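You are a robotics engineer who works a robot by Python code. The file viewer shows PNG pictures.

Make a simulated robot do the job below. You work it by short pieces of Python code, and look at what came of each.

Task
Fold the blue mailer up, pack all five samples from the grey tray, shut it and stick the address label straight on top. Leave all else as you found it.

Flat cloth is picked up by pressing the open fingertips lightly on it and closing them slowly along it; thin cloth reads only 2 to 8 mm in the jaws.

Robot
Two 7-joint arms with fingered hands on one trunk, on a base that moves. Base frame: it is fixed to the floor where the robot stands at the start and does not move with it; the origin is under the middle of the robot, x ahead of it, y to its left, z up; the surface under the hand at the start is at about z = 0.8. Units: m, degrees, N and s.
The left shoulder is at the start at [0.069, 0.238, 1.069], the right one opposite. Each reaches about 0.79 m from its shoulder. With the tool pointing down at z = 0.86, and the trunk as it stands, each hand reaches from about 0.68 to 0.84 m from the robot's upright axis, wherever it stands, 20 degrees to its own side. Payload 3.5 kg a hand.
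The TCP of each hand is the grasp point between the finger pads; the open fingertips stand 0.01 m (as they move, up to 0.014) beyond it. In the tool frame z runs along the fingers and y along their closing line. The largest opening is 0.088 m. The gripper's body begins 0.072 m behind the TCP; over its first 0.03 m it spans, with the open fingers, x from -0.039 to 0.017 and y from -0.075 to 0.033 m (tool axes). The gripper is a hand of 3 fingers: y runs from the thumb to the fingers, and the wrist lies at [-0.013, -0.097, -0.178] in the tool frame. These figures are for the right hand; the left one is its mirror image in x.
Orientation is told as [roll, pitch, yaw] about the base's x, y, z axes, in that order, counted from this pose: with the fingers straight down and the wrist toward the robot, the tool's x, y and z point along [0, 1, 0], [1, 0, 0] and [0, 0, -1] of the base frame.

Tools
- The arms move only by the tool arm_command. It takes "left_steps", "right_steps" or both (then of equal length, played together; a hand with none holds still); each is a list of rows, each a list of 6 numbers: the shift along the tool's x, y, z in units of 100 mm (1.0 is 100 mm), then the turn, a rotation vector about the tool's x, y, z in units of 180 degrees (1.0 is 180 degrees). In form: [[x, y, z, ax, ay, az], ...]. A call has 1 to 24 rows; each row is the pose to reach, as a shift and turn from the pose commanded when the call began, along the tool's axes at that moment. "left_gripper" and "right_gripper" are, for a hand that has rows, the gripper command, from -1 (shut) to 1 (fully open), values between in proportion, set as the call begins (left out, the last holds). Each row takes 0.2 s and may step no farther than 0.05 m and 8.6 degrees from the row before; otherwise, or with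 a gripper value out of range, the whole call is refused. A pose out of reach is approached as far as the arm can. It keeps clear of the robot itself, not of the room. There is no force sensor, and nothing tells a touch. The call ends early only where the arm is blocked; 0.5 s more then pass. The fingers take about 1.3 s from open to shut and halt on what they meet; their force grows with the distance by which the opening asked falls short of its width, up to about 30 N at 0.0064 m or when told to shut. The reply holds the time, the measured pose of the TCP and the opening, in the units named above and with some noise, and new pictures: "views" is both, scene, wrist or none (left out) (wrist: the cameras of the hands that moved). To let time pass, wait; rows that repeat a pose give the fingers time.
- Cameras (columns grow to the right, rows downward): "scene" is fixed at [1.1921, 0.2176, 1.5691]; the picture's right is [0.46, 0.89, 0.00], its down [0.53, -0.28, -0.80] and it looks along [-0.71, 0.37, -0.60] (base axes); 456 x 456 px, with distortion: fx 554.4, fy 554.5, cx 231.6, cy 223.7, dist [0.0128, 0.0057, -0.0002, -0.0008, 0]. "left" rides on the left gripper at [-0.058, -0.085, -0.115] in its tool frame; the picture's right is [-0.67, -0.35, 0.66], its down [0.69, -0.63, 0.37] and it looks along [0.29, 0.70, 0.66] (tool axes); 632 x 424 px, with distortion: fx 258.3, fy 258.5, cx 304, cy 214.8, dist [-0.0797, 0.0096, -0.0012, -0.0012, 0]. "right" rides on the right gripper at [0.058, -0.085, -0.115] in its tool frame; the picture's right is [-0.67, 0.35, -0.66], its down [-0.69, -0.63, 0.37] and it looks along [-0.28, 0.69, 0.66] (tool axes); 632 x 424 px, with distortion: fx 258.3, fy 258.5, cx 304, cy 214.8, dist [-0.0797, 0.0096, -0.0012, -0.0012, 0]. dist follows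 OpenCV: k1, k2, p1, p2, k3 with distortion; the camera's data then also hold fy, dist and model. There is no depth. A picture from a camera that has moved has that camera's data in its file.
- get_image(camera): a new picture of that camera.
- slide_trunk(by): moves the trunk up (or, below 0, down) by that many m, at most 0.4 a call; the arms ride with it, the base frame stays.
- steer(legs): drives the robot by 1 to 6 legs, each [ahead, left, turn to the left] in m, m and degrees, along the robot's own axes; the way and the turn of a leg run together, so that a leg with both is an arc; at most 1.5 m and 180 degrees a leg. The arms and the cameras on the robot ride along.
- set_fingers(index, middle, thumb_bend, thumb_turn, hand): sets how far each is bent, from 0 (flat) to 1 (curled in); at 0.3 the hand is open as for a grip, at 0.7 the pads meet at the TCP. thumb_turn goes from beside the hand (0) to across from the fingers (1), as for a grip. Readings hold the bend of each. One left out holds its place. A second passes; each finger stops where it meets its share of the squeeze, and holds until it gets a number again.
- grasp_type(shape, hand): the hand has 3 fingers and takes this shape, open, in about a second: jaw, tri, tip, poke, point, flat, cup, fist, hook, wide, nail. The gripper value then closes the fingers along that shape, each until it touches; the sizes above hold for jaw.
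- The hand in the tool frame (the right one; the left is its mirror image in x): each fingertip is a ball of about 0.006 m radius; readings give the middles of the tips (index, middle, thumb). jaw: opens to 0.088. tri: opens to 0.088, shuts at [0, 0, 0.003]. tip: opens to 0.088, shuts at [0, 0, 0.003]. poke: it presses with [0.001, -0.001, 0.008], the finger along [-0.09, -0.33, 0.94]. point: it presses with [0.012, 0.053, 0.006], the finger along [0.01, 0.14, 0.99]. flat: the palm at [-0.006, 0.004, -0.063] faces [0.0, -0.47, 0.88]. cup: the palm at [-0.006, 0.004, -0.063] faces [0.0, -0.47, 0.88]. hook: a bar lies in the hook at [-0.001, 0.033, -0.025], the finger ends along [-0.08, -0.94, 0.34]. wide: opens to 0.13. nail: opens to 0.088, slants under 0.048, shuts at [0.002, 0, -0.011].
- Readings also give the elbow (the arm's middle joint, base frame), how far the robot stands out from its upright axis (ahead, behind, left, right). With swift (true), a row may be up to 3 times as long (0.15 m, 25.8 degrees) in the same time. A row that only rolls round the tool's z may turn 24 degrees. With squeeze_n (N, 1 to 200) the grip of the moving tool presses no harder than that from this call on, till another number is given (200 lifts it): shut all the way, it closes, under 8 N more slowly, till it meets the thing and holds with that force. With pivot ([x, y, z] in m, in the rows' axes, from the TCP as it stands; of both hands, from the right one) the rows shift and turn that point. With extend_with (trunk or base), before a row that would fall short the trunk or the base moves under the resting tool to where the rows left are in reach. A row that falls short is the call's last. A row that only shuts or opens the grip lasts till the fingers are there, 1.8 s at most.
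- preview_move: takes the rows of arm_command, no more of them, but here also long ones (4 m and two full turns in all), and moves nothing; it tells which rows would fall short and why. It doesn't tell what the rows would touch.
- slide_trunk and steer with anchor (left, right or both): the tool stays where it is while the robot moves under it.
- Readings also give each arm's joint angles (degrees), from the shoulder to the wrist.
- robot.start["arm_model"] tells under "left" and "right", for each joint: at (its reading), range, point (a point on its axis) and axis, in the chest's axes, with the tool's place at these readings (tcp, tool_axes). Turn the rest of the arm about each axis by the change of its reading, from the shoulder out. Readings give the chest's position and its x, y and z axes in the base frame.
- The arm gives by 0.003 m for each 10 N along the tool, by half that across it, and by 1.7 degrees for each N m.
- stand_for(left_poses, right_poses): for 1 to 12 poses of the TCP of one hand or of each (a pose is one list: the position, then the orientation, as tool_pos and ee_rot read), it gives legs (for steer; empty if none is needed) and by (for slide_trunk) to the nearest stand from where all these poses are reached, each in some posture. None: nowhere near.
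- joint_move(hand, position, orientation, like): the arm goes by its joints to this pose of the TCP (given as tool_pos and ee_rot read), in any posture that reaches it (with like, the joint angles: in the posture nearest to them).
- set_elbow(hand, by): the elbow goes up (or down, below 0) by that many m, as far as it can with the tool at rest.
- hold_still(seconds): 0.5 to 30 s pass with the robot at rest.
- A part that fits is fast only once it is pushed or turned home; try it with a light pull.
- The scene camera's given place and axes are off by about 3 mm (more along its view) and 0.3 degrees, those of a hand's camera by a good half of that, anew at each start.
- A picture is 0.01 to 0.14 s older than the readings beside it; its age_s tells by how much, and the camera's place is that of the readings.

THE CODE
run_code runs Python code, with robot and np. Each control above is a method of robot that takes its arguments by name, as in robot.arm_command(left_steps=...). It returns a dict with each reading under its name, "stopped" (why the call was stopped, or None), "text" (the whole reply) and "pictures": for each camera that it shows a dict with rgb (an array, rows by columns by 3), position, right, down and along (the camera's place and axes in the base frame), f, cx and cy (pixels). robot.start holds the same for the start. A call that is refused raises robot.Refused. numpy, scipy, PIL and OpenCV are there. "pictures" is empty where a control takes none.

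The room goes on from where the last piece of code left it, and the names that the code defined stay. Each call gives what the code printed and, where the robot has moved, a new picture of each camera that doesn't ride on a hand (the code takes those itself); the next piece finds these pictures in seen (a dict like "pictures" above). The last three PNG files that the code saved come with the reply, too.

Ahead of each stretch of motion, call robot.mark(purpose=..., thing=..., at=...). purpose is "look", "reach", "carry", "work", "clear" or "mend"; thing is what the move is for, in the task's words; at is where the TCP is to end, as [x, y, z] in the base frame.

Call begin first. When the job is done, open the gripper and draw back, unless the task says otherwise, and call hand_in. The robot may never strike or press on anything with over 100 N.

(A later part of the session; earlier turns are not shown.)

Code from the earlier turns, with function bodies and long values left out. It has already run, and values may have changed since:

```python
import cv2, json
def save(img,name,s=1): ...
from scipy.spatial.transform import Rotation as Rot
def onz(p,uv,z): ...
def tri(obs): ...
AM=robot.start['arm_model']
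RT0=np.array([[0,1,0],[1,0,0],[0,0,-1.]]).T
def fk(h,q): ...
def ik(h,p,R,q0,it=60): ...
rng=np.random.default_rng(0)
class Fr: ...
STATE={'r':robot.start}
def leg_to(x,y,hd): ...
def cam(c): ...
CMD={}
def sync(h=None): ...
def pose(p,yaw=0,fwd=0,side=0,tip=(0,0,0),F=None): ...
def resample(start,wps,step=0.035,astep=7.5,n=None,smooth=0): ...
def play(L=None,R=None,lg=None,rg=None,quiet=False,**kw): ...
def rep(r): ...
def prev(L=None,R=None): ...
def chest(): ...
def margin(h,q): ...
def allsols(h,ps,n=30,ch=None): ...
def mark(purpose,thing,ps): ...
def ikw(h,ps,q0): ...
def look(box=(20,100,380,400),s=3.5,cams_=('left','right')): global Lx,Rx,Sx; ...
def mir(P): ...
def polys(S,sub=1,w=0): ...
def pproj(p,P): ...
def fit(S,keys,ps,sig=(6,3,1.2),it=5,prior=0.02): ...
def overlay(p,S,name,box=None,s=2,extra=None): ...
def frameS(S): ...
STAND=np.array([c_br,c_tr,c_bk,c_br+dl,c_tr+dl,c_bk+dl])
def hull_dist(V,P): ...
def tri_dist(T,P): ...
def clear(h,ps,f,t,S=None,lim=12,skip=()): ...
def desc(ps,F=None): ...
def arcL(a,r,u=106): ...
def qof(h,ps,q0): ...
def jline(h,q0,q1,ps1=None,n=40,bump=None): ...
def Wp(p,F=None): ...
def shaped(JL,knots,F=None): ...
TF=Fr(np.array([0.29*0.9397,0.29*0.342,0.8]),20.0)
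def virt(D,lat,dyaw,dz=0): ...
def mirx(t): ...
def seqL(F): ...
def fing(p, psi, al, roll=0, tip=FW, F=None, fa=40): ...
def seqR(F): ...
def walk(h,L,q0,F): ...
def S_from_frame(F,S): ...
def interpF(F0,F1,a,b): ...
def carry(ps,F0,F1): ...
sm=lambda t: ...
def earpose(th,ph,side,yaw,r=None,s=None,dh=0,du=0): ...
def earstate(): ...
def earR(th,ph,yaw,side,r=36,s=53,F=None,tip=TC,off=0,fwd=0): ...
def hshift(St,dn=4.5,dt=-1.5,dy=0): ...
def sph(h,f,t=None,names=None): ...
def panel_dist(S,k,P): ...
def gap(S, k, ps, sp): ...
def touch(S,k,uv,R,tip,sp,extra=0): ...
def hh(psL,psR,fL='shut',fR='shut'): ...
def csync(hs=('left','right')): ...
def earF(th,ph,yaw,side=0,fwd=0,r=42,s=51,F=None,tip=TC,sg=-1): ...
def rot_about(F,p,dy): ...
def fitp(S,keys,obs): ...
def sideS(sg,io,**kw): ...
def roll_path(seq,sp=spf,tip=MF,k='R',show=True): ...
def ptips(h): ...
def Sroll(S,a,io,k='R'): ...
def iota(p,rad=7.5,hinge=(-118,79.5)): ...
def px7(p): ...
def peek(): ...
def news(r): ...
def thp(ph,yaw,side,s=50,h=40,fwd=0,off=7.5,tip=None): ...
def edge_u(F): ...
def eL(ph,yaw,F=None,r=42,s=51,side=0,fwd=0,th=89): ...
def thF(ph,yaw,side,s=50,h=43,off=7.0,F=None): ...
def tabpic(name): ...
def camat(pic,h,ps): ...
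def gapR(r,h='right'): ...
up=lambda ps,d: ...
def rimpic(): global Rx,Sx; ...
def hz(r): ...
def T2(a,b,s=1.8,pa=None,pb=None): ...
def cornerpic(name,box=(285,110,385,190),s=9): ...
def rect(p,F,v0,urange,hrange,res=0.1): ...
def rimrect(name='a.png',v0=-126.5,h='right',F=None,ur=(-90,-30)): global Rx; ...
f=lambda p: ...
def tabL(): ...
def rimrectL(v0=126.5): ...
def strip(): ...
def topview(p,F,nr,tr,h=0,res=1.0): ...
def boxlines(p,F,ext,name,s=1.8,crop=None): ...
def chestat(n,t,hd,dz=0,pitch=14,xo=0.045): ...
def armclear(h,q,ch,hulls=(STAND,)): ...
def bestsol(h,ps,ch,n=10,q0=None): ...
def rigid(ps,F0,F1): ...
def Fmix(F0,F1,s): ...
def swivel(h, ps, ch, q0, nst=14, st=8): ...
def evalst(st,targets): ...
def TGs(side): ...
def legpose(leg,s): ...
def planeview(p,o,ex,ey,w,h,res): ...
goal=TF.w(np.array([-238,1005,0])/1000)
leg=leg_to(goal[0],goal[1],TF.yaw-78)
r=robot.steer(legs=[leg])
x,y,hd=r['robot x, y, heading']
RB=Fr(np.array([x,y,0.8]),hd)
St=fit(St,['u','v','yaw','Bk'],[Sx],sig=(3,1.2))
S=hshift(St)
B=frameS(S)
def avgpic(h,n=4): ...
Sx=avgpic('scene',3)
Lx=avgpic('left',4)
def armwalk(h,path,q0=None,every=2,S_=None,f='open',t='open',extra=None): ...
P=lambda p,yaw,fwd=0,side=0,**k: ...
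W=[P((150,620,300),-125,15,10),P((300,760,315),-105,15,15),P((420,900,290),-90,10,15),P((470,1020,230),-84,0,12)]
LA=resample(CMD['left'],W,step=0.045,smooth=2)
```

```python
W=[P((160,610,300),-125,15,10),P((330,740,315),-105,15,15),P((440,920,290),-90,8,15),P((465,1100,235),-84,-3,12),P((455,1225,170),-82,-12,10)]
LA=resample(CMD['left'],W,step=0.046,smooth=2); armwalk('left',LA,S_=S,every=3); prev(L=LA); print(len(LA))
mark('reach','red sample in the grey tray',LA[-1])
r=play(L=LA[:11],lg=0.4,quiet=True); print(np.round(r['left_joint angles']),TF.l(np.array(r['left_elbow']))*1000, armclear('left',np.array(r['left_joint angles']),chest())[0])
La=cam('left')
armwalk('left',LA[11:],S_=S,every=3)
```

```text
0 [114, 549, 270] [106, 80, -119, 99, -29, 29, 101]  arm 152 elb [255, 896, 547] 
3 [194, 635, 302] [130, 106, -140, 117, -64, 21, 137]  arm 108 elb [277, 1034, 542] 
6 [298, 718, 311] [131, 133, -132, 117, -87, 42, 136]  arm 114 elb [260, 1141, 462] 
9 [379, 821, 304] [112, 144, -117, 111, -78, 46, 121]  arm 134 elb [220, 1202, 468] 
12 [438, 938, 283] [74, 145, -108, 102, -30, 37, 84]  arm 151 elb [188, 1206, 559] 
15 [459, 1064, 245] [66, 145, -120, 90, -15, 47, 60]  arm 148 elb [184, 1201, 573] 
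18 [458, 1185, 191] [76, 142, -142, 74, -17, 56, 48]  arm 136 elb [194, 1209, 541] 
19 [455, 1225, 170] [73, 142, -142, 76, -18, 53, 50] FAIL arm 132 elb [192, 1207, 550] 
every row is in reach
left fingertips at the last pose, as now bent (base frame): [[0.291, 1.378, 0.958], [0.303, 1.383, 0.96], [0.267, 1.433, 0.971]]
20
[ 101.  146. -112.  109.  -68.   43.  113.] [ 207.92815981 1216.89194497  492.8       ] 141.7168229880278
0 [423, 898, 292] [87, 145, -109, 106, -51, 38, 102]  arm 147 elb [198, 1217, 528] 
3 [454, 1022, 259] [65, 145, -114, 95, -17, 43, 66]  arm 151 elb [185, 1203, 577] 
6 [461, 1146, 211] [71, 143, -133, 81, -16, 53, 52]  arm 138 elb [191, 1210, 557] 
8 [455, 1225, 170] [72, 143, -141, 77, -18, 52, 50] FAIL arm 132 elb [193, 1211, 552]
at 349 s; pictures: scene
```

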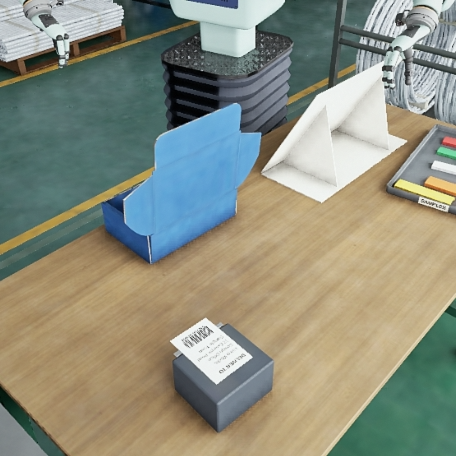

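```python
rest=LA[11:]
for side in (0,10,20):
    g=P((440,1225,20),-82,0,side); path=rest[:-2]+resample(rest[-3],[P((445,1215,130),-82,-8,side),g],step=0.04)
    print('side',side); armwalk('left',path,S_=S,every=30); prev(L=path)
    for q,e in allsols('left',g,n=40)[:12]: 
        if margin('left',q)>8: print('   ',q.round().astype(int).tolist(),round(margin('left',q)),round(armclear('left',q,chest())[0]))
save(La['rgb'],'l.png',1.8)
```

```text
side 0
0 [423, 898, 292] [87, 145, -109, 106, -51, 38, 102]  arm 147 elb [198, 1217, 528] 
8 [450, 1192, 156] [76, 141, -143, 76, -18, 57, 53] FAIL arm 126 elb [202, 1208, 540] 
9 [445, 1215, 129] [75, 141, -143, 78, -20, 55, 56] FAIL arm 118 elb [201, 1207, 544] 
10 [443, 1218, 92] [73, 141, -143, 83, -16, 49, 56] FAIL arm 101 elb [200, 1206, 548] 
11 [442, 1222, 56] [72, 141, -143, 87, -12, 44, 55] FAIL arm 86 elb [199, 1205, 551] 
12 [440, 1225, 20] [72, 141, -143, 90, -11, 40, 56] FAIL arm 76 elb [198, 1207, 551] table:midtip 11,idxtip 12,th 21,thtip 14
every row is in reach
left fingertips at the last pose, as now bent (base frame): [[0.28, 1.365, 0.815], [0.292, 1.372, 0.814], [0.249, 1.434, 0.814]]
    [-40, 51, 42, 34, 144, -90, -81] 20 39
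    [-33, 77, -64, 35, 22, 85, 19] 33 30
    [-41, 73, -37, 34, 2, 81, 27] 25 37
    [-42, 72, -33, 34, -2, 80, 28] 24 38
    [-46, 66, -7, 34, -28, 79, 36] 20 43
    [-13, 77, -118, 35, -66, -100, -110] 29 8
    [-40, 74, -44, 34, 7, 82, 25] 26 36
    [-13, 47, 119, 35, 71, -126, -71] 28 -21
    [-23, 78, -92, 35, 38, 92, 13] 33 20
    [-35, 48, 58, 34, -111, 98, 45] 31 32
    [-43, 55, 28, 34, -71, 85, 45] 23 42
side 10
0 [423, 898, 292] [87, 145, -109, 106, -51, 38, 102]  arm 147 elb [198, 1217, 528] 
8 [450, 1192, 156] [74, 143, -142, 81, -14, 48, 49] FAIL arm 115 elb [192, 1214, 548] 
9 [445, 1215, 129] [71, 143, -142, 85, -12, 44, 50] FAIL arm 104 elb [190, 1212, 554] 
10 [443, 1218, 92] [70, 143, -142, 89, -9, 39, 50] FAIL arm 89 elb [190, 1212, 556] 
11 [442, 1222, 56] [70, 143, -142, 92, -7, 35, 50] FAIL arm 77 elb [189, 1211, 557] 
12 [440, 1225, 20] [1, 79, -140, 52, 71, 100, -10]  arm 11 elb [276, 1118, 356] table:midtip 13,idx 24,idxtip 11,th 21,thtip 14
every row is in reach
left fingertips at the last pose, as now bent (base frame): [[0.28, 1.365, 0.814], [0.292, 1.372, 0.816], [0.249, 1.434, 0.814]]
    [-38, 84, -66, 52, 42, 75, 3] 28 44
    [-19, 35, 101, 52, 91, -116, -72] 46 -1
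    [-12, 84, -113, 52, -67, -90, -133] 34 25
    [-6, 40, 125, 52, 70, -130, -75] 22 -42
    [-35, 36, 71, 52, -122, 93, 48] 31 47
    [-40, 83, -61, 52, 39, 73, 4] 26 46
    [-31, 35, 79, 52, -134, 100, 44] 30 37
side 20
0 [423, 898, 292] [87, 145, -109, 106, -51, 38, 102]  arm 147 elb [198, 1217, 528] 
8 [450, 1192, 156] [69, 144, -141, 87, 0, 40, 38] FAIL arm 101 elb [187, 1212, 560] 
9 [445, 1215, 129] [65, 144, -141, 92, 8, 33, 32] FAIL arm 86 elb [185, 1209, 568] 
10 [443, 1218, 92] [66, 144, -141, 95, 8, 29, 35] FAIL arm 74 elb [184, 1211, 566] 
12 [440, 1225, 20] [4, 82, -139, 62, 78, 97, -24]  arm 8 elb [281, 1110, 369] table:midtip 14,idx 22,idxtip 10,th 20,thtip 14
every row is in reach
left fingertips at the last pose, as now bent (base frame): [[0.281, 1.366, 0.813], [0.293, 1.372, 0.818], [0.25, 1.434, 0.815]]
    [-6, 32, 121, 63, 77, -124, -81] 26 -31
    [2, 39, 136, 62, 147, 131, -2] 11 -47
    [-28, 27, 85, 63, -136, 95, 42] 28 36
    [1, 38, 134, 62, 149, 131, 0] 13 -45
    [-57, 45, 33, 62, -57, 53, 47] 9 82
    [-27, 88, -86, 63, 64, 78, -18] 39 34
    [-38, 29, 69, 63, -113, 81, 50] 28 61
    [-4, 86, -124, 63, -53, -91, -149] 23 16
    [-10, 87, -114, 63, -59, -87, -150] 22 21
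    [-18, 27, 102, 63, 91, -110, -79] 45 5
at 349 s; pictures: scene, l.png
```

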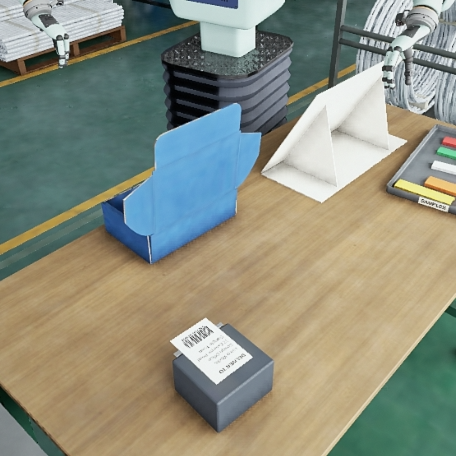

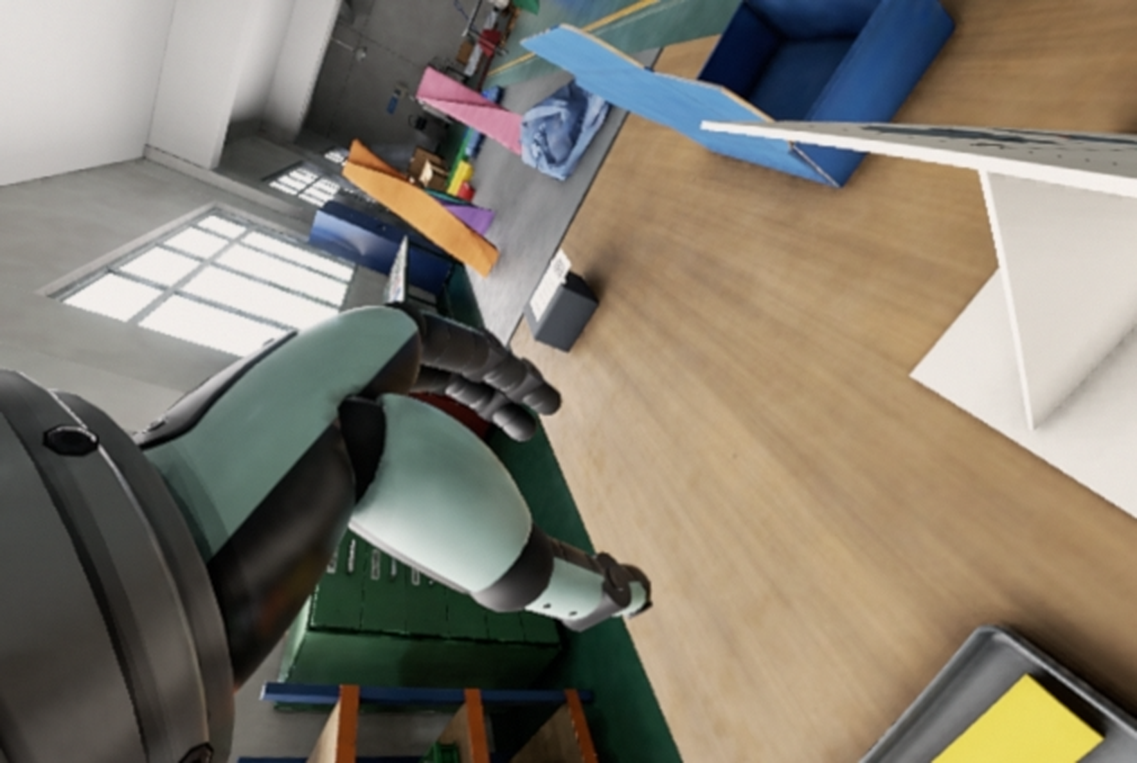

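```python
LB=resample(CMD['left'],[P((450,930,280),-90,3,13),P((475,1020,190),-83,-12,10)],step=0.04,smooth=1); armwalk('left',LB,S_=S,every=3)
mark('reach','yellow sample in the grey tray',LB[-1])
r=play(L=LB,lg=0.4); print(armclear('left',np.array(r['left_joint angles']),chest())[0])
Lb=avgpic('left',3); Sx=avgpic('scene',3); save(Lb['rgb'],'l.png',1.8)
save(topview(Lb,TF,(330,680),(860,1300),18,0.4),'a.png')
```

```text
0 [422, 888, 291] [98, 145, -113, 105, -66, 46, 110]  arm 150 elb [207, 1217, 500] 
3 [461, 970, 240] [94, 143, -119, 94, -65, 50, 103]  arm 154 elb [209, 1212, 509] 
5 [475, 1020, 190] [94, 139, -129, 87, -65, 48, 102]  arm 138 elb [222, 1199, 507] 
t 351.6 stopped None base [-0.3034, 0.9602, -57.5] chest [-0.3047, 0.9685, 1.2288]
  left tcp [342.1 578.2 187.3] err [ 0.7 -1.1 -2.7] 0.2 w 0.0632 bend [0.42, 0.42, 0.41, 0.99] q [84, 136, -126, 88, -52, 43, 97] elb [ 86. 735. 531.]
      tips [[342.5, 542.9, 176.6], [356.8, 543.9, 177.9], [336.3, 616.2, 192.6]]
  right tcp [-398.7   17.9  265.8] err [1.2 0.4 0.6] 0.3 w 0.0001 bend [0.74, 0.72, 0.75, 1.0] q [64, 62, -50, 99, 120, -69, -8] elb [-754.  178.  400.]
      tips [[-404.7, 22.2, 265.8], [-399.4, 7.3, 263.3], [-389.9, 14.2, 269.8]]
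144.03108735092752
at 352 s; pictures: scene, l.png, a.png
```

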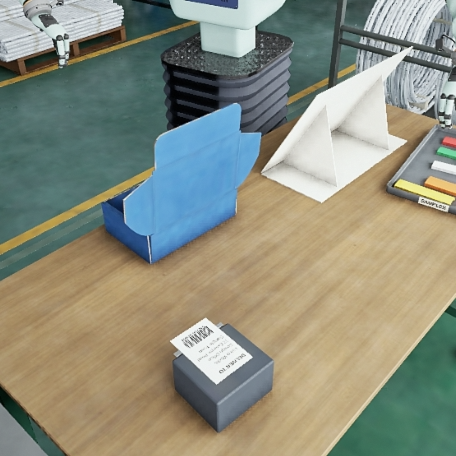

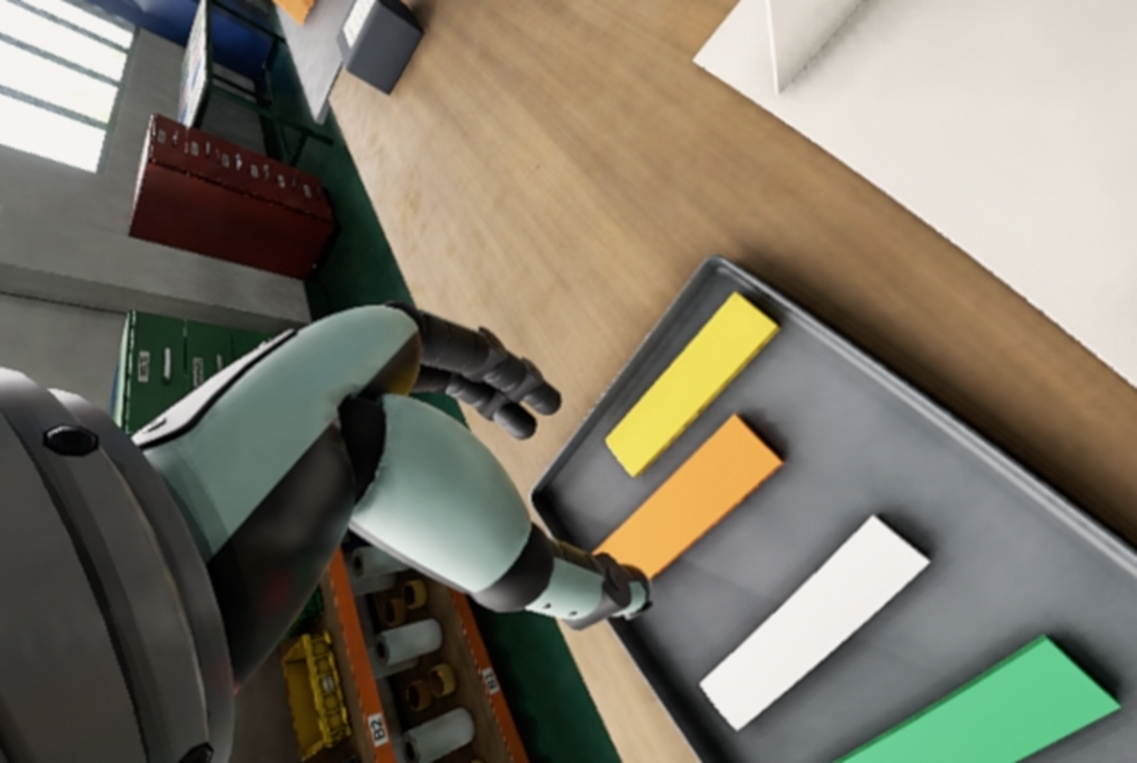

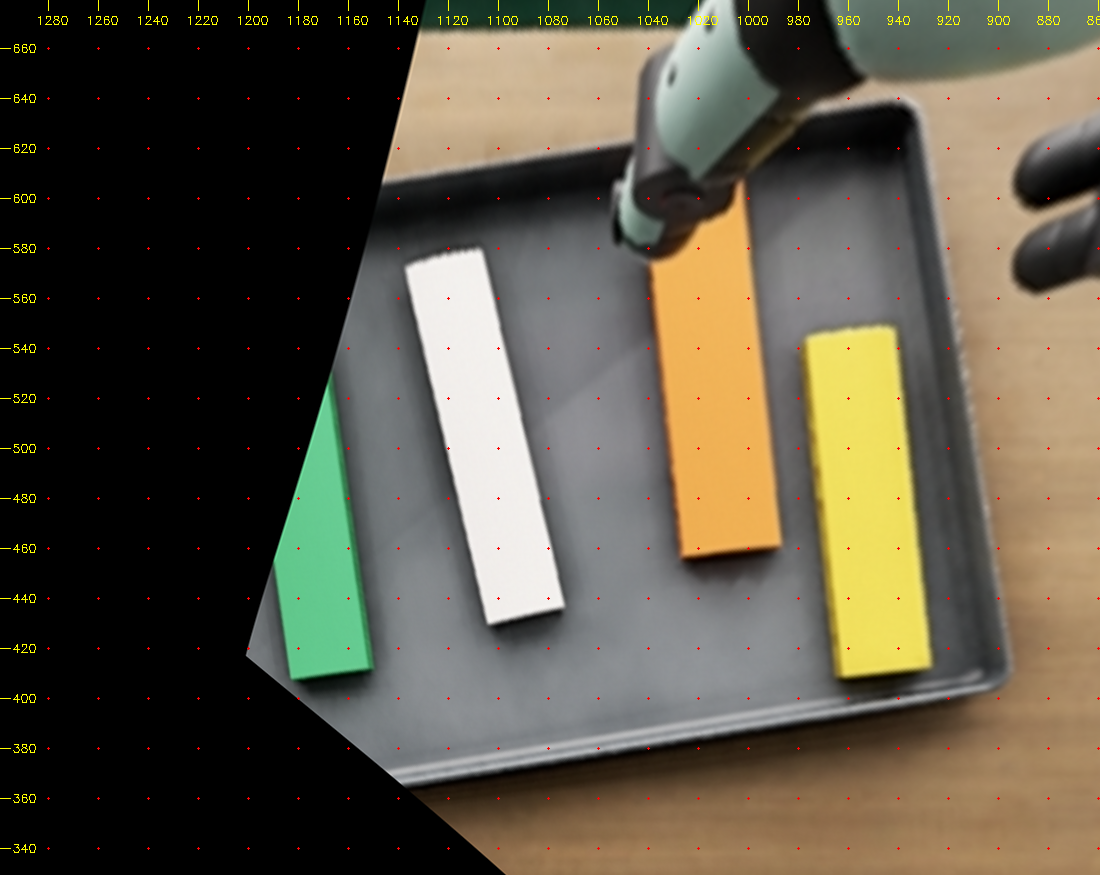

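```python
sc=lambda x,y:(np.array([x,y])+.5)/6-.5+[300,90]; lc=lambda x,y:(np.array([x,y])+.5)/1.8-.5
for n,a,b,c in [('yNR',(563,570),(737,292),(1027,675)),('yNL',(598,533),(779,327),(1103,738)),('yFR',(905,685),(606,441),None),('yFL',(933,653),(634,476),None),('oNR',(750,555),(735,414),None),('oNL',(783,517),(783,462),None),('wNR',(788,455),(875,516),None),('wNL',(812,422),(930,562),None),('gNR',(820,365),(1046,637),None),('gNL',(840,342),(1121,707),None),('tray',(523,565),(712,258),(985,627))]:
    X,e=tri([(Sx,sc(*a)),(Lb,lc(*b))]); s=''
    if c: X2,e2=tri([(La,lc(*c)),(Lb,lc(*b))]); s=(np.round(TF.l(X2)*1000,1),e2)
    print(n,np.round(TF.l(X)*1000,1),e,s)
print('stand corner',np.round(TF.l(tri([(La,lc(911,375)),(Lb,lc(694,62))])[0])*1000,1), np.round(TF.l(onz(Lb,lc(694,62),0.802))*1000,1))
save(Sx['rgb'][125:220,380:456],'s.png',11)
```

```text
yNR [412.1 924.8  10.7] [array([0.4, 0.1]), array([ 0.4, -0.7])] (array([413.5, 925.4,  11.9]), [array([ 0.9, -0.1]), array([-0.6,  0.2])])
yNL [408.3 961.   10.2] [array([0.4, 0.1]), array([ 0.5, -0.9])] (array([410.1, 960.4,   8.2]), [array([ 1.1, -0. ]), array([-0.7,  0.2])])
yFR [552.6 940.7  11.1] [array([-0.2,  0. ]), array([-0.1,  0.3])] 
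yFL [549.4 974.3   7.9] [array([-0.1,  0. ]), array([-0.1,  0.2])] 
oNR [463.2 986.   11.6] [array([-0.1, -0. ]), array([-0.1,  0.1])] 
oNL [ 458.6 1025.7    9.9] [array([0., 0.]), array([ 0., -0.])] 
wNR [ 437.1 1074.8   10. ] [array([0.4, 0. ]), array([ 0.5, -0.8])] 
wNL [ 431.4 1105.8   10.9] [array([-0.1,  0. ]), array([-0.1,  0.2])] 
gNR [ 412.3 1152.9   12.7] [array([ 0.2, -0. ]), array([ 0.4, -0.7])] 
gNL [ 407.5 1186.3    9.1] [array([ 0.6, -0. ]), array([ 1. , -1.7])] 
tray [406.8 899.9  22.3] [array([0.8, 0.3]), array([ 0.8, -1.6])] (array([409.4, 898.4,  18.9]), [array([ 0.7, -0.2]), array([-0.6,  0.2])])
stand corner [315.7 750.7  -1.5] [316.6 754.4   2. ]
at 352 s; pictures: s.png
```

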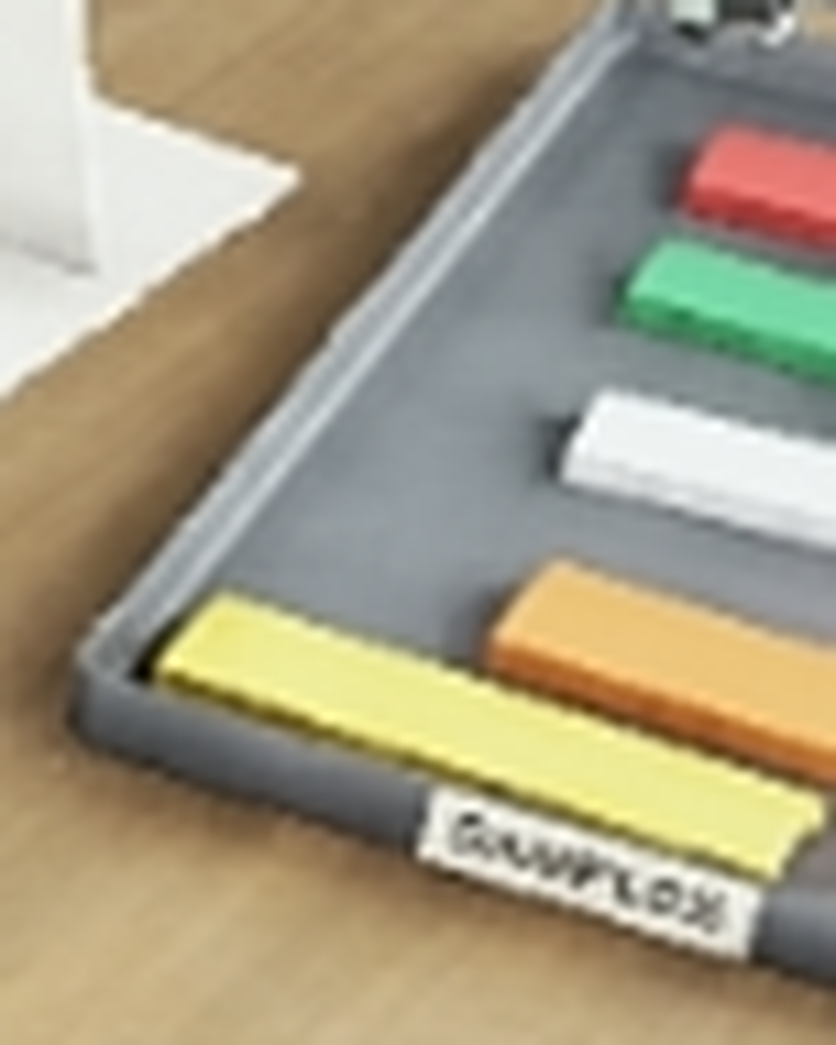

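```python
def barfit(p,name,seed,h=11.5,nr=(330,680),tr=(860,1320),res=0.4):
    im=topview_raw(p,TF,nr,tr,h,res); hsv=cv2.cvtColor(im,cv2.COLOR_RGB2HSV).astype(int); H,Sa,V=hsv[...,0],hsv[...,1],hsv[...,2]
    m={'yellow':(H>21)&(H<35)&(Sa>110)&(V>170),'orange':(H>8)&(H<21)&(Sa>130)&(V>205),'white':(Sa<40)&(V>205),'green':(H>55)&(H<90)&(Sa>70)&(V>150),'red':((H<8)|(H>170))&(Sa>100)&(V>150)}[name]
    m=cv2.morphologyEx(m.astype(np.uint8),cv2.MORPH_OPEN,np.ones((7,7))); n_,lab=cv2.connectedComponents(m)
    k=lab[int((nr[1]-seed[0])/res),int((tr[1]-seed[1])/res)]
    if k==0: print('no seed',name); return None
    ys,xs=np.nonzero(lab==k); Pn=np.c_[nr[1]-res-ys*res,tr[1]-res-xs*res].astype(np.float32)
    (cx,cy),(a,b),an=cv2.minAreaRect(Pn)
    if a<b: a,b,an=b,a,an+90
    an=(an+90)%180-90
    print(name,'centre',round(cx,1),round(cy,1),'L',round(a,1),'W',round(b,1),'ang',round(an,1)); return dict(n=cx,t=cy,L=a,W=b,a=an)
def topview_raw(p,F,nr,tr,h,res):
    ts=np.arange(*tr,res)[::-1]; ns=np.arange(*nr,res)[::-1]
    T,N=np.meshgrid(ts,ns); P_=np.c_[N.ravel(),T.ravel(),np.full(T.size,h)]/1000
    q=pproj(p,F.o+P_@F.R.T).reshape(*T.shape,2).astype(np.float32)
    return cv2.remap(p['rgb'].astype(np.float32),q[...,0],q[...,1],cv2.INTER_CUBIC).clip(0,255).astype(np.uint8)
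BAR={k:barfit(Lb,k,s) for k,s in [('yellow',(480,950)),('orange',(510,1010)),('white',(500,1105)),('green',(430,1170))]}
ch=chest(); Psh=ch[0]+ch[1]@np.array(AM['left']['point'][1]); print('shoulder',TF.l(Psh)*1000)
for yaw in (0,-15,-30,-45):
    for t in (440,460,480,500):
        ps=P((120,t,22),yaw); b=bestsol('left',ps,ch,n=3,q0=[100,60,-110,30,-30,60,40])
        print(yaw,t,None if b is None else (b[1],b[2].round().astype(int).tolist()),end=' | ')
    print()
```

```text
yellow centre 480.8 950.5 L 139.5 W 38.3 ang 6.2
orange centre 531.8 1013.4 L 141.4 W 39.9 ang 6.3
white centre 508.1 1106.9 L 150.2 W 31.9 ang 13.1
green centre 466.5 1177.9 L 112.3 W 32.4 ang 8.0
shoulder [  -9.42429741 1044.12124806  435.00222533]
0 440 None | 0 460 None | 0 480 (21, [74, 22, -97, 41, 91, -92, 151]) | 0 500 (19, [86, 22, -128, 52, -113, 77, -69]) | 
-15 440 (24, [69, 16, -76, 26, 66, -82, 125]) | -15 460 (27, [82, 21, -120, 43, 99, -71, 137]) | -15 480 (41, [49, 18, -34, 53, 35, -105, 126]) | -15 500 (4, [93, 21, -143, 62, -105, 58, -63]) | 
-30 440 (30, [81, 23, -117, 44, 89, -61, 123]) | -30 460 (34, [80, 29, -113, 55, 82, -66, 131]) | -30 480 (36, [79, 34, -109, 63, 77, -70, 136]) | -30 500 (29, [83, 35, -117, 70, 78, -68, 143]) | 
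-45 440 (36, [79, 30, -111, 53, 74, -54, 114]) | -45 460 (29, [82, 33, -118, 61, 73, -53, 122]) | -45 480 (50, [72, 40, -97, 69, 62, -66, 122]) | -45 500 (43, [75, 42, -104, 76, 62, -66, 128]) |
at 352 s; pictures: none, as the robot has not moved
```

```python
def gval(w): return 2*w/88-1
def grasp_pose(b,dx=0,dy=0,h=13.5,side=0):
    a=np.radians(b['a']); c=np.array([b['n']+dx*np.cos(a)-dy*np.sin(a),b['t']+dx*np.sin(a)+dy*np.cos(a),h])
    return P(c,b['a']-90,0,side)
def PB(p,yaw,fwd=0,side=0,**k): return pose(p,yaw,fwd,side,F=B,**k)
def barpts(ps,b,dx=0):
    xs=np.linspace(-b['L']/2,b['L']/2,7)-dx
    return np.array([ps[0]+ps[1]@np.array([x,y,z])/1000 for x in xs for y in (-b['W']/2,b['W']/2) for z in (0,11)])
def barclear(ps,b,dx=0):
    Q=barpts(ps,b,dx); o={'stand':hull_dist(STAND,Q).min()}
    for k,V in polys(S).items():
        if k in('lid','tuck','dL','Bk','F','iL','iR'):
            V=V[[0,1,2,7]] if k=='F' else V; o[k]=tri_dist(V,Q).min()-0.0015
    k=min(o,key=o.get); return k,round(o[k]*1000)
def carry_path(g,pl,step=0.047):
    t0=TF.l(g[0])[1]*1000; n0=TF.l(g[0])[0]*1000
    a=Rot.from_matrix(TF.R.T@pl[1]@RT0.T).as_euler('zyx',degrees=True)[0]
    W=[up(g,25),up(g,70),P((n0-15,t0-25,190),-82,0,5),P((410,min(t0-110,900),310),-72,5,8),P((270,740,335),-55,8,6),P((135,610,285),-38,6,3),up(pl,150),up(pl,70)]
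    return resample(g,W,step=step,smooth=2)+resample(up(pl,70),[up(pl,25),up(pl,8),pl],n=4)
b=BAR['orange']; g=grasp_pose(b,dx=-12,dy=1)
app=resample(CMD['left'],[up(g,90),up(g,30)],step=0.04,smooth=1)+[up(g,12),g]
q=armwalk('left',app,S_=S,every=9)
pl=PB((31,12,14.5),-15); path=carry_path(g,pl); print(len(path))
armwalk('left',path,q0=q,S_=S,every=2,f='shut',t='shut'); print([barclear(p,b,-12) for p in path])
prev(L=app+path)
```

```text
0 [493, 1017, 155] [94, 128, -145, 75, -26, 45, 75]  arm 135 elb [252, 1153, 509] 
5 [520, 1013, 13] [23, 76, -141, 29, 55, 82, 34]  arm 18 elb [286, 1045, 342] table:mid 18,midtip 4,idx 18,idxtip 5,th 14,thtip 7
27
0 [519, 1011, 58] [36, 87, -145, 44, 48, 80, 30]  arm 74 elb [298, 1033, 401] 
2 [510, 997, 145] [67, 111, -143, 66, 21, 58, 44]  arm 141 elb [282, 1083, 509] 
4 [480, 965, 220] [66, 131, -116, 87, -12, 39, 78]  arm 161 elb [235, 1155, 555] 
6 [432, 920, 279] [51, 141, -95, 107, -17, 25, 101]  arm 147 elb [197, 1166, 603] 
8 [378, 863, 314] [55, 145, -83, 122, -72, 20, 170] FAIL arm 141 elb [182, 1177, 609] 
9 [349, 830, 321] [32, 145, -66, 123, -53, 9, 170] FAIL arm 138 elb [179, 1124, 648] 
10 [320, 797, 326] [20, 145, -55, 123, -41, 4, 170] FAIL arm 131 elb [180, 1092, 659] 
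11 [290, 764, 329] [10, 145, -46, 124, -29, -3, 170] FAIL arm 118 elb [183, 1064, 663] 
12 [260, 731, 327] [0, 145, -37, 129, -13, -19, 170] FAIL arm 90 elb [187, 1035, 662] 
14 [197, 670, 308] [-22, 145, 16, 128, 84, -60, 124]  arm 164 elb [187, 968, 651] 
16 [148, 608, 278] [-59, 145, 58, 115, 92, -86, 136] FAIL arm 193 elb [213, 899, 579] 
17 [140, 575, 255] [-59, 145, 56, 112, 91, -80, 136] FAIL arm 183 elb [213, 899, 579] 
18 [140, 540, 228] [-59, 145, 53, 110, 90, -74, 136] FAIL arm 168 elb [214, 899, 577] 
19 [143, 507, 199] [-59, 145, 50, 107, 90, -68, 137] FAIL arm 154 elb [215, 899, 576] 
20 [145, 481, 166] [-59, 145, 48, 106, 90, -64, 139] FAIL arm 140 elb [216, 900, 575] 
21 [146, 468, 127] [-59, 145, 44, 107, 87, -59, 141] FAIL arm 123 elb [217, 900, 574] lid:mid 23
22 [146, 463, 85] [-59, 145, 41, 102, 90, -49, 130] FAIL arm 112 elb [218, 901, 573] lid:mid 18
23 [146, 463, 67] [-59, 145, 40, 103, 89, -48, 131] FAIL arm 105 elb [218, 901, 573] Bk:mid 21 | lid:mid 16,idx 25
24 [146, 463, 49] [-59, 145, 39, 104, 88, -46, 131] FAIL arm 97 elb [219, 901, 572] Bk:mid 14,idx 23 | lid:mid 14,idx 23
25 [146, 463, 32] [-59, 145, 37, 104, 84, -44, 134] FAIL arm 90 elb [219, 902, 572] table:midtip 23,idxtip 23,thtip 23 | base:midtip 20,idxtip 20,thtip 20 | Bk:mid 12,idx 21 | lid:mid 15,idx 24
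26 [146, 463, 14] [-59, 145, 34, 115, 67, -51, 159] FAIL arm 74 elb [220, 902, 571] table:mid 11,midtip 5,idx 16,idxtip 5,th 13,thtip 5 | base:mid 8,midtip 3,idx 14,idxtip 3,th 10,thtip 3 | Bk:palm 24,mid 10,idx 19 | lid:palm 23,mid 17,idx 25
[('stand', 145), ('stand', 149), ('stand', 151), ('stand', 146), ('stand', 133), ('stand', 116), ('stand', 96), ('stand', 75), ('stand', 54), ('stand', 40), ('stand', 43), ('stand', 50), ('stand', 52), ('stand', 48), ('stand', 47), ('stand', 75), ('tuck', 71), ('dL', 48), ('dL', 24), ('dL', 23), ('lid', 23), ('lid', 19), ('Bk', 14), ('Bk', 12), ('Bk', 10), ('Bk', 8), ('Bk', 6)]
left hand would fall short: row 12, 13, 14, 15, 16, 17, 18, 19, 20, 21 (row 12: joint 2, 7 at its end (1 is at the shoulder); short by 0.029 m and 2.0 degrees; another posture of the arm reaches the last pose; with extend_with the robot looks for a place from which the rows are in reach)
left fingertips at the last pose, as now bent (base frame): [[0.289, 0.58, 0.811], [0.288, 0.594, 0.811], [0.214, 0.581, 0.811]]
at 352 s; pictures: scene
```

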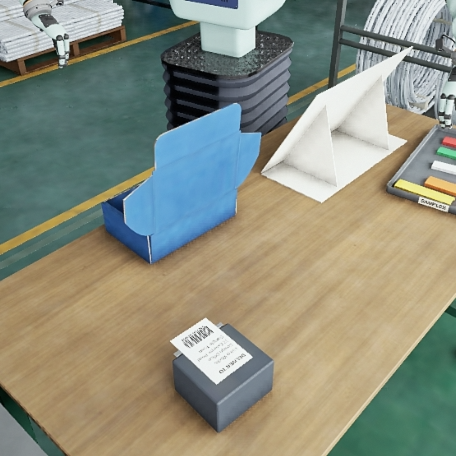

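```python
BAR['red']=dict(n=465,t=1240,L=145,W=36,a=8); BAR['green'].update(n=482,t=1180,L=145)
def grasp_pose(b,dx=0,dy=0,h=13.5,side=0,flip=False):
    a=np.radians(b['a']); c=np.array([b['n']+dx*np.cos(a)-dy*np.sin(a),b['t']+dx*np.sin(a)+dy*np.cos(a),h])
    return P(c,b['a']+90,0,-side) if flip else P(c,b['a']-90,0,side)
def manysols(h,ps,ch,n=40):
    cp,cr=ch; rg=np.array(AM[h]['range']); out=[]
    for i in range(n):
        q,ok=ik(h,cr.T@(ps[0]-cp),cr.T@ps[1],rng.uniform(rg[:,0],rg[:,1]),it=40)
        if ok: out.append(q)
    return out
for k in ('yellow','orange','white','red'):
    g=grasp_pose(BAR[k],dx=-15,side=8,flip=True); print(k)
    o=[(round(armclear('left',q,ch)[0]),round(margin('left',q)),q.round().astype(int).tolist(),np.round(TF.l(armclear('left',q,ch)[1][3])*1000).tolist()) for q in manysols('left',g,ch,40)]
    for x_ in sorted(o,key=lambda x:-x[0])[:7]: print('   ',x_)
print('box'); pl=PB((31,12,14.5),-12)
o=[(round(armclear('left',q,ch)[0]),round(margin('left',q)),q.round().astype(int).tolist(),np.round(TF.l(armclear('left',q,ch)[1][3])*1000).tolist()) for q in manysols('left',pl,ch,40)]
for x_ in sorted(o,key=lambda x:-x[3][2])[:14]: print('   ',x_)
```

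```text
yellow
    (47, 7, [66, 76, -140, 62, -75, 67, -39], [286.0, 926.0, 418.0])
    (42, 54, [39, 83, -90, 63, -110, 86, -40], [296.0, 990.0, 393.0])
    (41, 3, [38, 83, -87, 63, 120, -87, -169], [296.0, 993.0, 392.0])
    (39, 4, [32, 83, -78, 63, 117, -91, -168], [296.0, 1001.0, 385.0])
    (26, 31, [19, 80, -53, 62, -133, 101, -47], [292.0, 1025.0, 361.0])
    (10, 16, [10, 75, -34, 62, -148, 110, -53], [285.0, 1040.0, 336.0])
    (4, 11, [9, 73, -29, 61, 101, -113, -161], [282.0, 1044.0, 328.0])
orange
    (50, 5, [47, 80, -119, 48, 139, -71, 167], [294.0, 975.0, 388.0])
    (50, 12, [53, 77, -135, 47, -67, 66, -54], [291.0, 956.0, 390.0])
    (50, 13, [53, 78, -134, 48, -69, 67, -54], [291.0, 958.0, 390.0])
    (48, 45, [39, 82, -102, 48, -93, 76, -52], [295.0, 992.0, 383.0])
    (46, 46, [34, 82, -93, 48, -99, 79, -52], [295.0, 1000.0, 379.0])
    (37, 46, [21, 81, -66, 48, -117, 88, -55], [292.0, 1024.0, 363.0])
    (-29, 14, [53, 43, 133, 48, -95, -73, 123], [228.0, 872.0, 300.0])
white
    (62, 22, [43, 88, -125, 59, -71, 60, -47], [299.0, 1011.0, 412.0])
    (62, 17, [45, 87, -130, 59, -68, 59, -48], [299.0, 1006.0, 412.0])
    (61, 15, [47, 86, -132, 59, -66, 58, -48], [299.0, 1003.0, 412.0])
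    (61, 9, [49, 85, -138, 58, -62, 57, -49], [298.0, 996.0, 411.0])
    (61, 5, [51, 84, -142, 58, -58, 55, -50], [298.0, 989.0, 411.0])
    (61, 8, [50, 85, -139, 58, -61, 56, -49], [298.0, 994.0, 411.0])
    (60, 3, [52, 83, -144, 58, 153, -55, 158], [297.0, 986.0, 410.0])
red
    (47, 38, [15, 97, -109, 74, -75, 37, -39], [295.0, 1078.0, 436.0])
    (45, 50, [-12, 97, -74, 74, -87, 45, -37], [288.0, 1108.0, 438.0])
    (45, 50, [-8, 97, -79, 74, -86, 44, -37], [289.0, 1104.0, 438.0])
    (44, 5, [-16, 97, -69, 74, 115, -46, 167], [287.0, 1112.0, 438.0])
    (44, 5, [-19, 96, -65, 73, 114, -47, 167], [286.0, 1116.0, 438.0])
    (37, 3, [167, 126, 109, 62, 116, -47, 162], [274.0, 1106.0, 429.0])
    (36, 6, [164, 127, 113, 62, 115, -48, 162], [273.0, 1110.0, 429.0])
box
    (175, 11, [84, 19, -136, 40, 112, -62, 132], [64.0, 723.0, 371.0])
    (176, 11, [84, 19, -136, 40, -102, 62, -82], [64.0, 723.0, 371.0])
    (168, 17, [82, 20, -130, 40, 107, -65, 133], [71.0, 726.0, 367.0])
    (146, 34, [78, 24, -113, 40, 93, -72, 134], [87.0, 735.0, 353.0])
    (218, 13, [82, -10, 128, 40, -130, -46, 88], [-40.0, 728.0, 337.0])
    (125, 16, [71, 25, -93, 40, -148, 81, -92], [98.0, 747.0, 331.0])
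    (212, 10, [75, -13, 106, 40, 47, 53, -125], [-46.0, 738.0, 313.0])
    (107, 38, [58, 20, -49, 40, 45, -93, 125], [89.0, 771.0, 279.0])
    (110, 7, [55, 17, -36, 40, 157, 94, -116], [78.0, 775.0, 266.0])
    (113, 38, [54, 15, -31, 40, 29, -94, 119], [73.0, 777.0, 262.0])
    (113, 38, [54, 15, -29, 40, 28, -94, 118], [71.0, 777.0, 261.0])
    (113, 38, [54, 15, -30, 40, 28, -94, 118], [72.0, 777.0, 261.0])
    (115, 15, [53, 14, -26, 39, 149, 94, -119], [68.0, 778.0, 258.0])
    (163, 19, [53, -4, 27, 39, 105, 83, -132], [2.0, 775.0, 248.0])
at 352 s; pictures: none, as the robot has not moved
```

```python
def carry_path(g,pl,step=0.047):
    n0,t0=TF.l(g[0])[:2]*1000; a0=float(np.degrees(np.arctan2((TF.R.T@g[1])[1,1],(TF.R.T@g[1])[0,1])))
    W=[up(g,25),up(g,70),P((n0-15,t0-20,190),a0-6,0,-10),P((425,t0-0.45*(t0-720),305),65,8,-12),P((285,725,330),35,10,-12),P((150,600,290),8,6,-10),up(pl,170),up(pl,80)]
    return resample(g,W,step=step,smooth=2)+[up(pl,45),up(pl,20),up(pl,6),pl]
b=BAR['orange']; g=grasp_pose(b,dx=-15,dy=1.5,side=8,flip=True)
pre=up(g,85)
app=resample(CMD['left'],[P((490,1020,175),-25,-4,4),P((505,1015,145),35,0,-3),pre],step=0.04,astep=8.4); print(len(app))
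q=armwalk('left',app+[up(g,50),up(g,20),g],S_=S,every=3)
pl=PB((30,22,14.5),-8,0,-8); path=carry_path(g,pl); print(len(path))
armwalk('left',path,q0=q,S_=S,every=2,f='shut',t='shut'); print([barclear(p,b,15) for p in path])
prev(L=app+[up(g,50),g]+path)
```

```text
22
0 [477, 1020, 188] [82, 136, -126, 89, -51, 37, 107]  arm 141 elb [226, 1184, 532] 
3 [483, 1020, 182] [68, 133, -121, 95, -49, 19, 142]  arm 131 elb [229, 1166, 554] 
6 [490, 1020, 175] [26, 128, -95, 99, -31, 0, 170]  arm 119 elb [242, 1105, 585] 
9 [496, 1018, 164] [-21, 129, -58, 101, 13, -11, 169]  arm 102 elb [252, 1037, 588] 
12 [502, 1016, 151] [-53, 138, -36, 97, 52, -11, 168]  arm 97 elb [251, 967, 569] 
15 [507, 1015, 136] [-63, 137, -23, 89, 112, -26, 140]  arm 99 elb [258, 960, 548] 
17 [510, 1014, 124] [-63, 119, 0, 83, 110, -58, 157] FAIL arm 104 elb [279, 1034, 524] 
18 [512, 1014, 117] [-63, 114, 7, 80, 110, -68, 165] FAIL arm 115 elb [281, 1055, 517] 
19 [514, 1014, 111] [-63, 132, -15, 79, 131, -49, 159] FAIL arm 126 elb [266, 978, 541] 
20 [515, 1013, 105] [-63, 127, -10, 79, 138, -58, 159] FAIL arm 122 elb [273, 1002, 534] 
21 [517, 1013, 98] [-63, 129, -13, 78, 147, -58, 159] FAIL arm 127 elb [271, 994, 536] 
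22 [517, 1013, 64] [-63, 120, -6, 72, 144, -64, 159] FAIL arm 139 elb [279, 1035, 524] 
23 [517, 1013, 33] [-63, 116, -4, 71, 141, -64, 159] FAIL arm 137 elb [281, 1053, 518] table:midtip 23
24 [517, 1013, 13] [-63, 113, -1, 71, 137, -64, 159] FAIL arm 135 elb [282, 1067, 513] table:mid 17,midtip 3,idx 19,idxtip 6,th 14,thtip 7
26
0 [515, 1011, 59] [-63, 119, -6, 72, 144, -65, 159] FAIL arm 140 elb [279, 1036, 524] 
1 [512, 1007, 105] [-63, 130, -13, 79, 148, -57, 159] FAIL arm 126 elb [268, 986, 539] 
2 [506, 999, 148] [-63, 135, -14, 77, 152, -61, 159] FAIL arm 134 elb [260, 964, 544] 
4 [479, 960, 222] [-49, 145, -24, 86, 149, -63, 161]  arm 130 elb [226, 934, 590] 
6 [439, 903, 279] [-29, 145, -22, 96, 135, -77, 169] FAIL arm 129 elb [207, 964, 630] 
7 [415, 872, 299] [-24, 145, -19, 99, 133, -83, 169] FAIL arm 134 elb [202, 973, 640] 
8 [387, 839, 311] [-21, 145, -14, 102, 131, -87, 169] FAIL arm 136 elb [197, 978, 645] 
9 [357, 805, 317] [-20, 145, -7, 104, 130, -89, 169] FAIL arm 137 elb [195, 976, 647] 
10 [326, 771, 322] [-22, 145, 1, 106, 129, -92, 169] FAIL arm 142 elb [193, 971, 647] 
11 [295, 738, 324] [-25, 145, 10, 106, 127, -94, 169] FAIL arm 149 elb [193, 961, 643] 
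12 [263, 706, 321] [-31, 145, 21, 106, 126, -96, 169] FAIL arm 158 elb [195, 948, 636] 
13 [231, 675, 314] [-38, 145, 32, 105, 123, -98, 169] FAIL arm 168 elb [199, 932, 623] 
14 [199, 644, 304] [-49, 145, 46, 104, 119, -100, 169] FAIL arm 179 elb [206, 914, 603] 
15 [172, 613, 290] [-63, 145, 63, 102, 113, -104, 169] FAIL arm 187 elb [216, 896, 571] 
16 [156, 580, 270] [-63, 145, 62, 106, 107, -98, 169] FAIL arm 186 elb [216, 896, 571] 
17 [149, 545, 244] [-63, 145, 60, 109, 100, -91, 169] FAIL arm 176 elb [217, 896, 570] 
18 [147, 512, 214] [-63, 145, 56, 106, 94, -78, 158] FAIL arm 160 elb [218, 897, 568] 
19 [146, 487, 180] [-63, 145, 52, 106, 89, -67, 151] FAIL arm 143 elb [219, 897, 566] 
20 [146, 476, 139] [-63, 145, 48, 106, 85, -61, 152] FAIL arm 124 elb [220, 898, 565] lid:mid 25
21 [146, 473, 94] [-63, 145, 44, 108, 80, -57, 154] FAIL arm 103 elb [222, 898, 563] lid:mid 20
22 [146, 473, 60] [-63, 145, 41, 108, 78, -53, 154] FAIL arm 89 elb [223, 899, 562] Bk:mid 17,idx 24 | lid:mid 16,idx 23
23 [146, 473, 34] [-63, 145, 40, 109, 77, -51, 154] FAIL arm 81 elb [223, 899, 562] table:midtip 24 | base:midtip 21,idxtip 23,thtip 23 | Bk:mid 13,idx 20 | lid:mid 16,idx 22
24 [146, 473, 20] [-63, 145, 42, 110, 81, -56, 154] FAIL arm 93 elb [222, 899, 563] table:mid 16,midtip 10,idx 23,idxtip 12,th 19,thtip 12 | base:mid 13,midtip 7,idx 20,idxtip 9,th 16,thtip 9 | Bk:mid 12,idx 19 | lid:palm 24,mid 17,idx 22
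25 [146, 473, 14] [-63, 145, 45, 112, 85, -62, 154] FAIL arm 108 elb [221, 898, 564] table:mid 10,midtip 4,idx 17,idxtip 6,th 13,thtip 6 | base:mid 7,midtip 1,idx 14,idxtip 3,th 10,thtip 3 | Bk:palm 24,mid 11,idx 18 | lid:palm 24,mid 17,idx 23
[('stand', 146), ('stand', 151), ('stand', 152), ('stand', 149), ('stand', 137), ('stand', 123), ('stand', 106), ('stand', 87), ('stand', 64), ('stand', 43), ('stand', 33), ('stand', 40), ('stand', 42), ('tuck', 43), ('tuck', 24), ('tuck', 19), ('tuck', 40), ('tuck', 50), ('lid', 45), ('lid', 38), ('lid', 33), ('Bk', 28), ('Bk', 24), ('Bk', 22), ('Bk', 20), ('Bk', 21)]
left hand would fall short: row 11, 13, 14, 15, 16, 17, 18, 19, 20, 21, 22, 23, 24 (row 11: joint 3, 7 at its end (1 is at the shoulder); short by 0.008 m and 223.0 degrees; another posture of the arm reaches the last pose; with extend_with the robot looks for a place from which the rows are in reach)
left fingertips at the last pose, as now bent (base frame): [[0.285, 0.594, 0.812], [0.282, 0.608, 0.81], [0.21, 0.586, 0.811]]
at 352 s; pictures: scene
```

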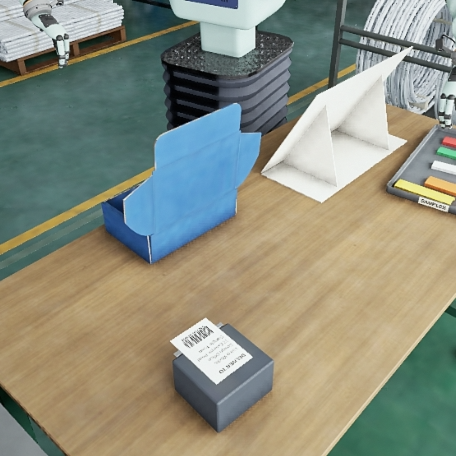

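```python
def fkpose(h,q):
    cp,cr=chest(); P_,R_,_,_=fk(h,q); return (cp+cr@P_,cr@R_)
q0=np.array(STATE['r']['left_joint angles'])
qg,ok=ikw('left',pre,np.array([45,90,-115,60,-80,60,-45])); print(qg.round(),ok)
JP=[fkpose('left',q0+(qg-q0)*s) for s in np.linspace(0,1,13)[1:]]
off=(CMD['left'][0]-fkpose('left',q0)[0]); JP=[(p+off*(1-s),R) for (p,R),s in zip(JP,np.linspace(0,1,13)[1:])]; JP[-1]=pre
app=resample(CMD['left'],JP,step=0.045,astep=8.3); print(len(app))
q=armwalk('left',app+[up(g,50),up(g,20),g],S_=S,every=3)
def carry_path(g,pl,step=0.047):
    n0,t0=TF.l(g[0])[:2]*1000; a0=float(np.degrees(np.arctan2((TF.R.T@g[1])[1,1],(TF.R.T@g[1])[0,1])))
    W=[up(g,25),up(g,70),P((n0-10,t0-20,190),a0-6,0,-10),P((445,t0-0.45*(t0-700),305),70,8,-14),P((290,720,345),45,12,-18),P((130,610,295),15,8,-14),up(pl,170),up(pl,80)]
    return resample(g,W,step=step,smooth=2)+[up(pl,45),up(pl,20),up(pl,6),pl]
path=carry_path(g,pl); print(len(path))
armwalk('left',path,q0=q,S_=S,every=2,f='shut',t='shut'); print([barclear(p,b,15) for p in path])
prev(L=app+[up(g,50),g]+path)
```

```text
[  60.   95. -120.   64.  -95.   80.  -51.] True
23
0 [480, 1023, 187] [84, 134, -126, 87, -54, 45, 91]  arm 148 elb [232, 1178, 528] 
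3 [494, 1031, 180] [83, 130, -127, 83, -61, 50, 73]  arm 153 elb [245, 1157, 528] 
6 [507, 1033, 174] [82, 125, -127, 80, -67, 55, 54]  arm 155 elb [257, 1135, 527] 
9 [519, 1032, 166] [80, 119, -128, 77, -72, 60, 35]  arm 155 elb [269, 1110, 523] 
12 [527, 1027, 155] [78, 114, -129, 74, -77, 64, 15]  arm 151 elb [279, 1084, 517] 
15 [530, 1021, 141] [76, 108, -131, 71, -80, 67, -5]  arm 143 elb [287, 1057, 507] 
18 [528, 1016, 124] [74, 102, -133, 68, -84, 71, -25]  arm 132 elb [293, 1029, 494] 
21 [520, 1013, 105] [71, 95, -135, 64, -86, 74, -45]  arm 116 elb [296, 1001, 476] 
24 [517, 1013, 33] [56, 82, -132, 53, -75, 68, -52]  arm 68 elb [295, 968, 412] table:midtip 23
25 [517, 1013, 13] [51, 79, -130, 48, -72, 68, -53]  arm 51 elb [292, 963, 390] table:mid 17,midtip 3,idx 19,idxtip 6,th 14,thtip 7
27
0 [516, 1012, 59] [62, 86, -134, 58, -79, 70, -51]  arm 85 elb [297, 974, 437] 
2 [510, 999, 147] [88, 101, -141, 73, -103, 83, -50]  arm 131 elb [291, 1022, 507] 
4 [489, 959, 220] [109, 112, -138, 86, -134, 109, -59]  arm 139 elb [282, 1068, 519] 
6 [457, 899, 278] [114, 111, -130, 96, -153, 130, -71]  arm 130 elb [281, 1059, 526] 
8 [408, 836, 313] [123, 105, -132, 105, -161, 141, -76]  arm 123 elb [280, 1028, 544] 
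10 [345, 774, 331] [123, 94, -129, 112, -158, 143, -72]  arm 129 elb [270, 978, 568] 
12 [278, 715, 336] [120, 82, -122, 114, -154, 142, -67]  arm 161 elb [250, 919, 583] 
14 [207, 663, 319] [115, 72, -113, 115, -150, 137, -64]  arm 199 elb [228, 866, 578] 
16 [148, 610, 291] [109, 62, -107, 111, -149, 130, -64]  arm 234 elb [203, 819, 558] 
18 [138, 544, 242] [99, 56, -102, 98, -149, 115, -71]  arm 204 elb [193, 791, 515] 
20 [144, 487, 179] [89, 50, -98, 82, -147, 96, -80]  arm 157 elb [184, 773, 461] 
22 [146, 473, 94] [80, 41, -97, 69, -149, 88, -77]  arm 117 elb [161, 759, 401] lid:mid 20
24 [146, 473, 34] [73, 35, -97, 59, -150, 82, -75]  arm 102 elb [141, 757, 358] table:midtip 24 | base:midtip 21,idxtip 23,thtip 23 | Bk:mid 13,idx 20 | lid:mid 16,idx 22
26 [146, 473, 14] [71, 32, -96, 55, -151, 79, -75]  arm 102 elb [131, 757, 343] table:mid 10,midtip 4,idx 17,idxtip 6,th 13,thtip 6 | base:mid 7,midtip 1,idx 14,idxtip 3,th 10,thtip 3 | Bk:palm 24,mid 11,idx 18 | lid:palm 24,mid 17,idx 23
[('stand', 146), ('stand', 152), ('stand', 156), ('stand', 155), ('stand', 148), ('stand', 137), ('stand', 124), ('stand', 106), ('stand', 84), ('stand', 60), ('stand', 43), ('stand', 42), ('stand', 50), ('stand', 59), ('tuck', 39), ('tuck', 26), ('tuck', 39), ('tuck', 53), ('tuck', 58), ('lid', 51), ('lid', 39), ('lid', 33), ('Bk', 28), ('Bk', 24), ('Bk', 22), ('Bk', 20), ('Bk', 21)]
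left hand would fall short: row 13, 14, 15, 16, 17, 18, 19, 20, 21, 22, 23, 24 (row 13: the arm is stretched; short by 0.118 m and 315.0 degrees; another posture of the arm reaches the last pose; with extend_with the robot looks for a place from which the rows are in reach)
left fingertips at the last pose, as now bent (base frame): [[0.285, 0.594, 0.812], [0.282, 0.608, 0.81], [0.21, 0.586, 0.811]]
at 352 s; pictures: scene
```

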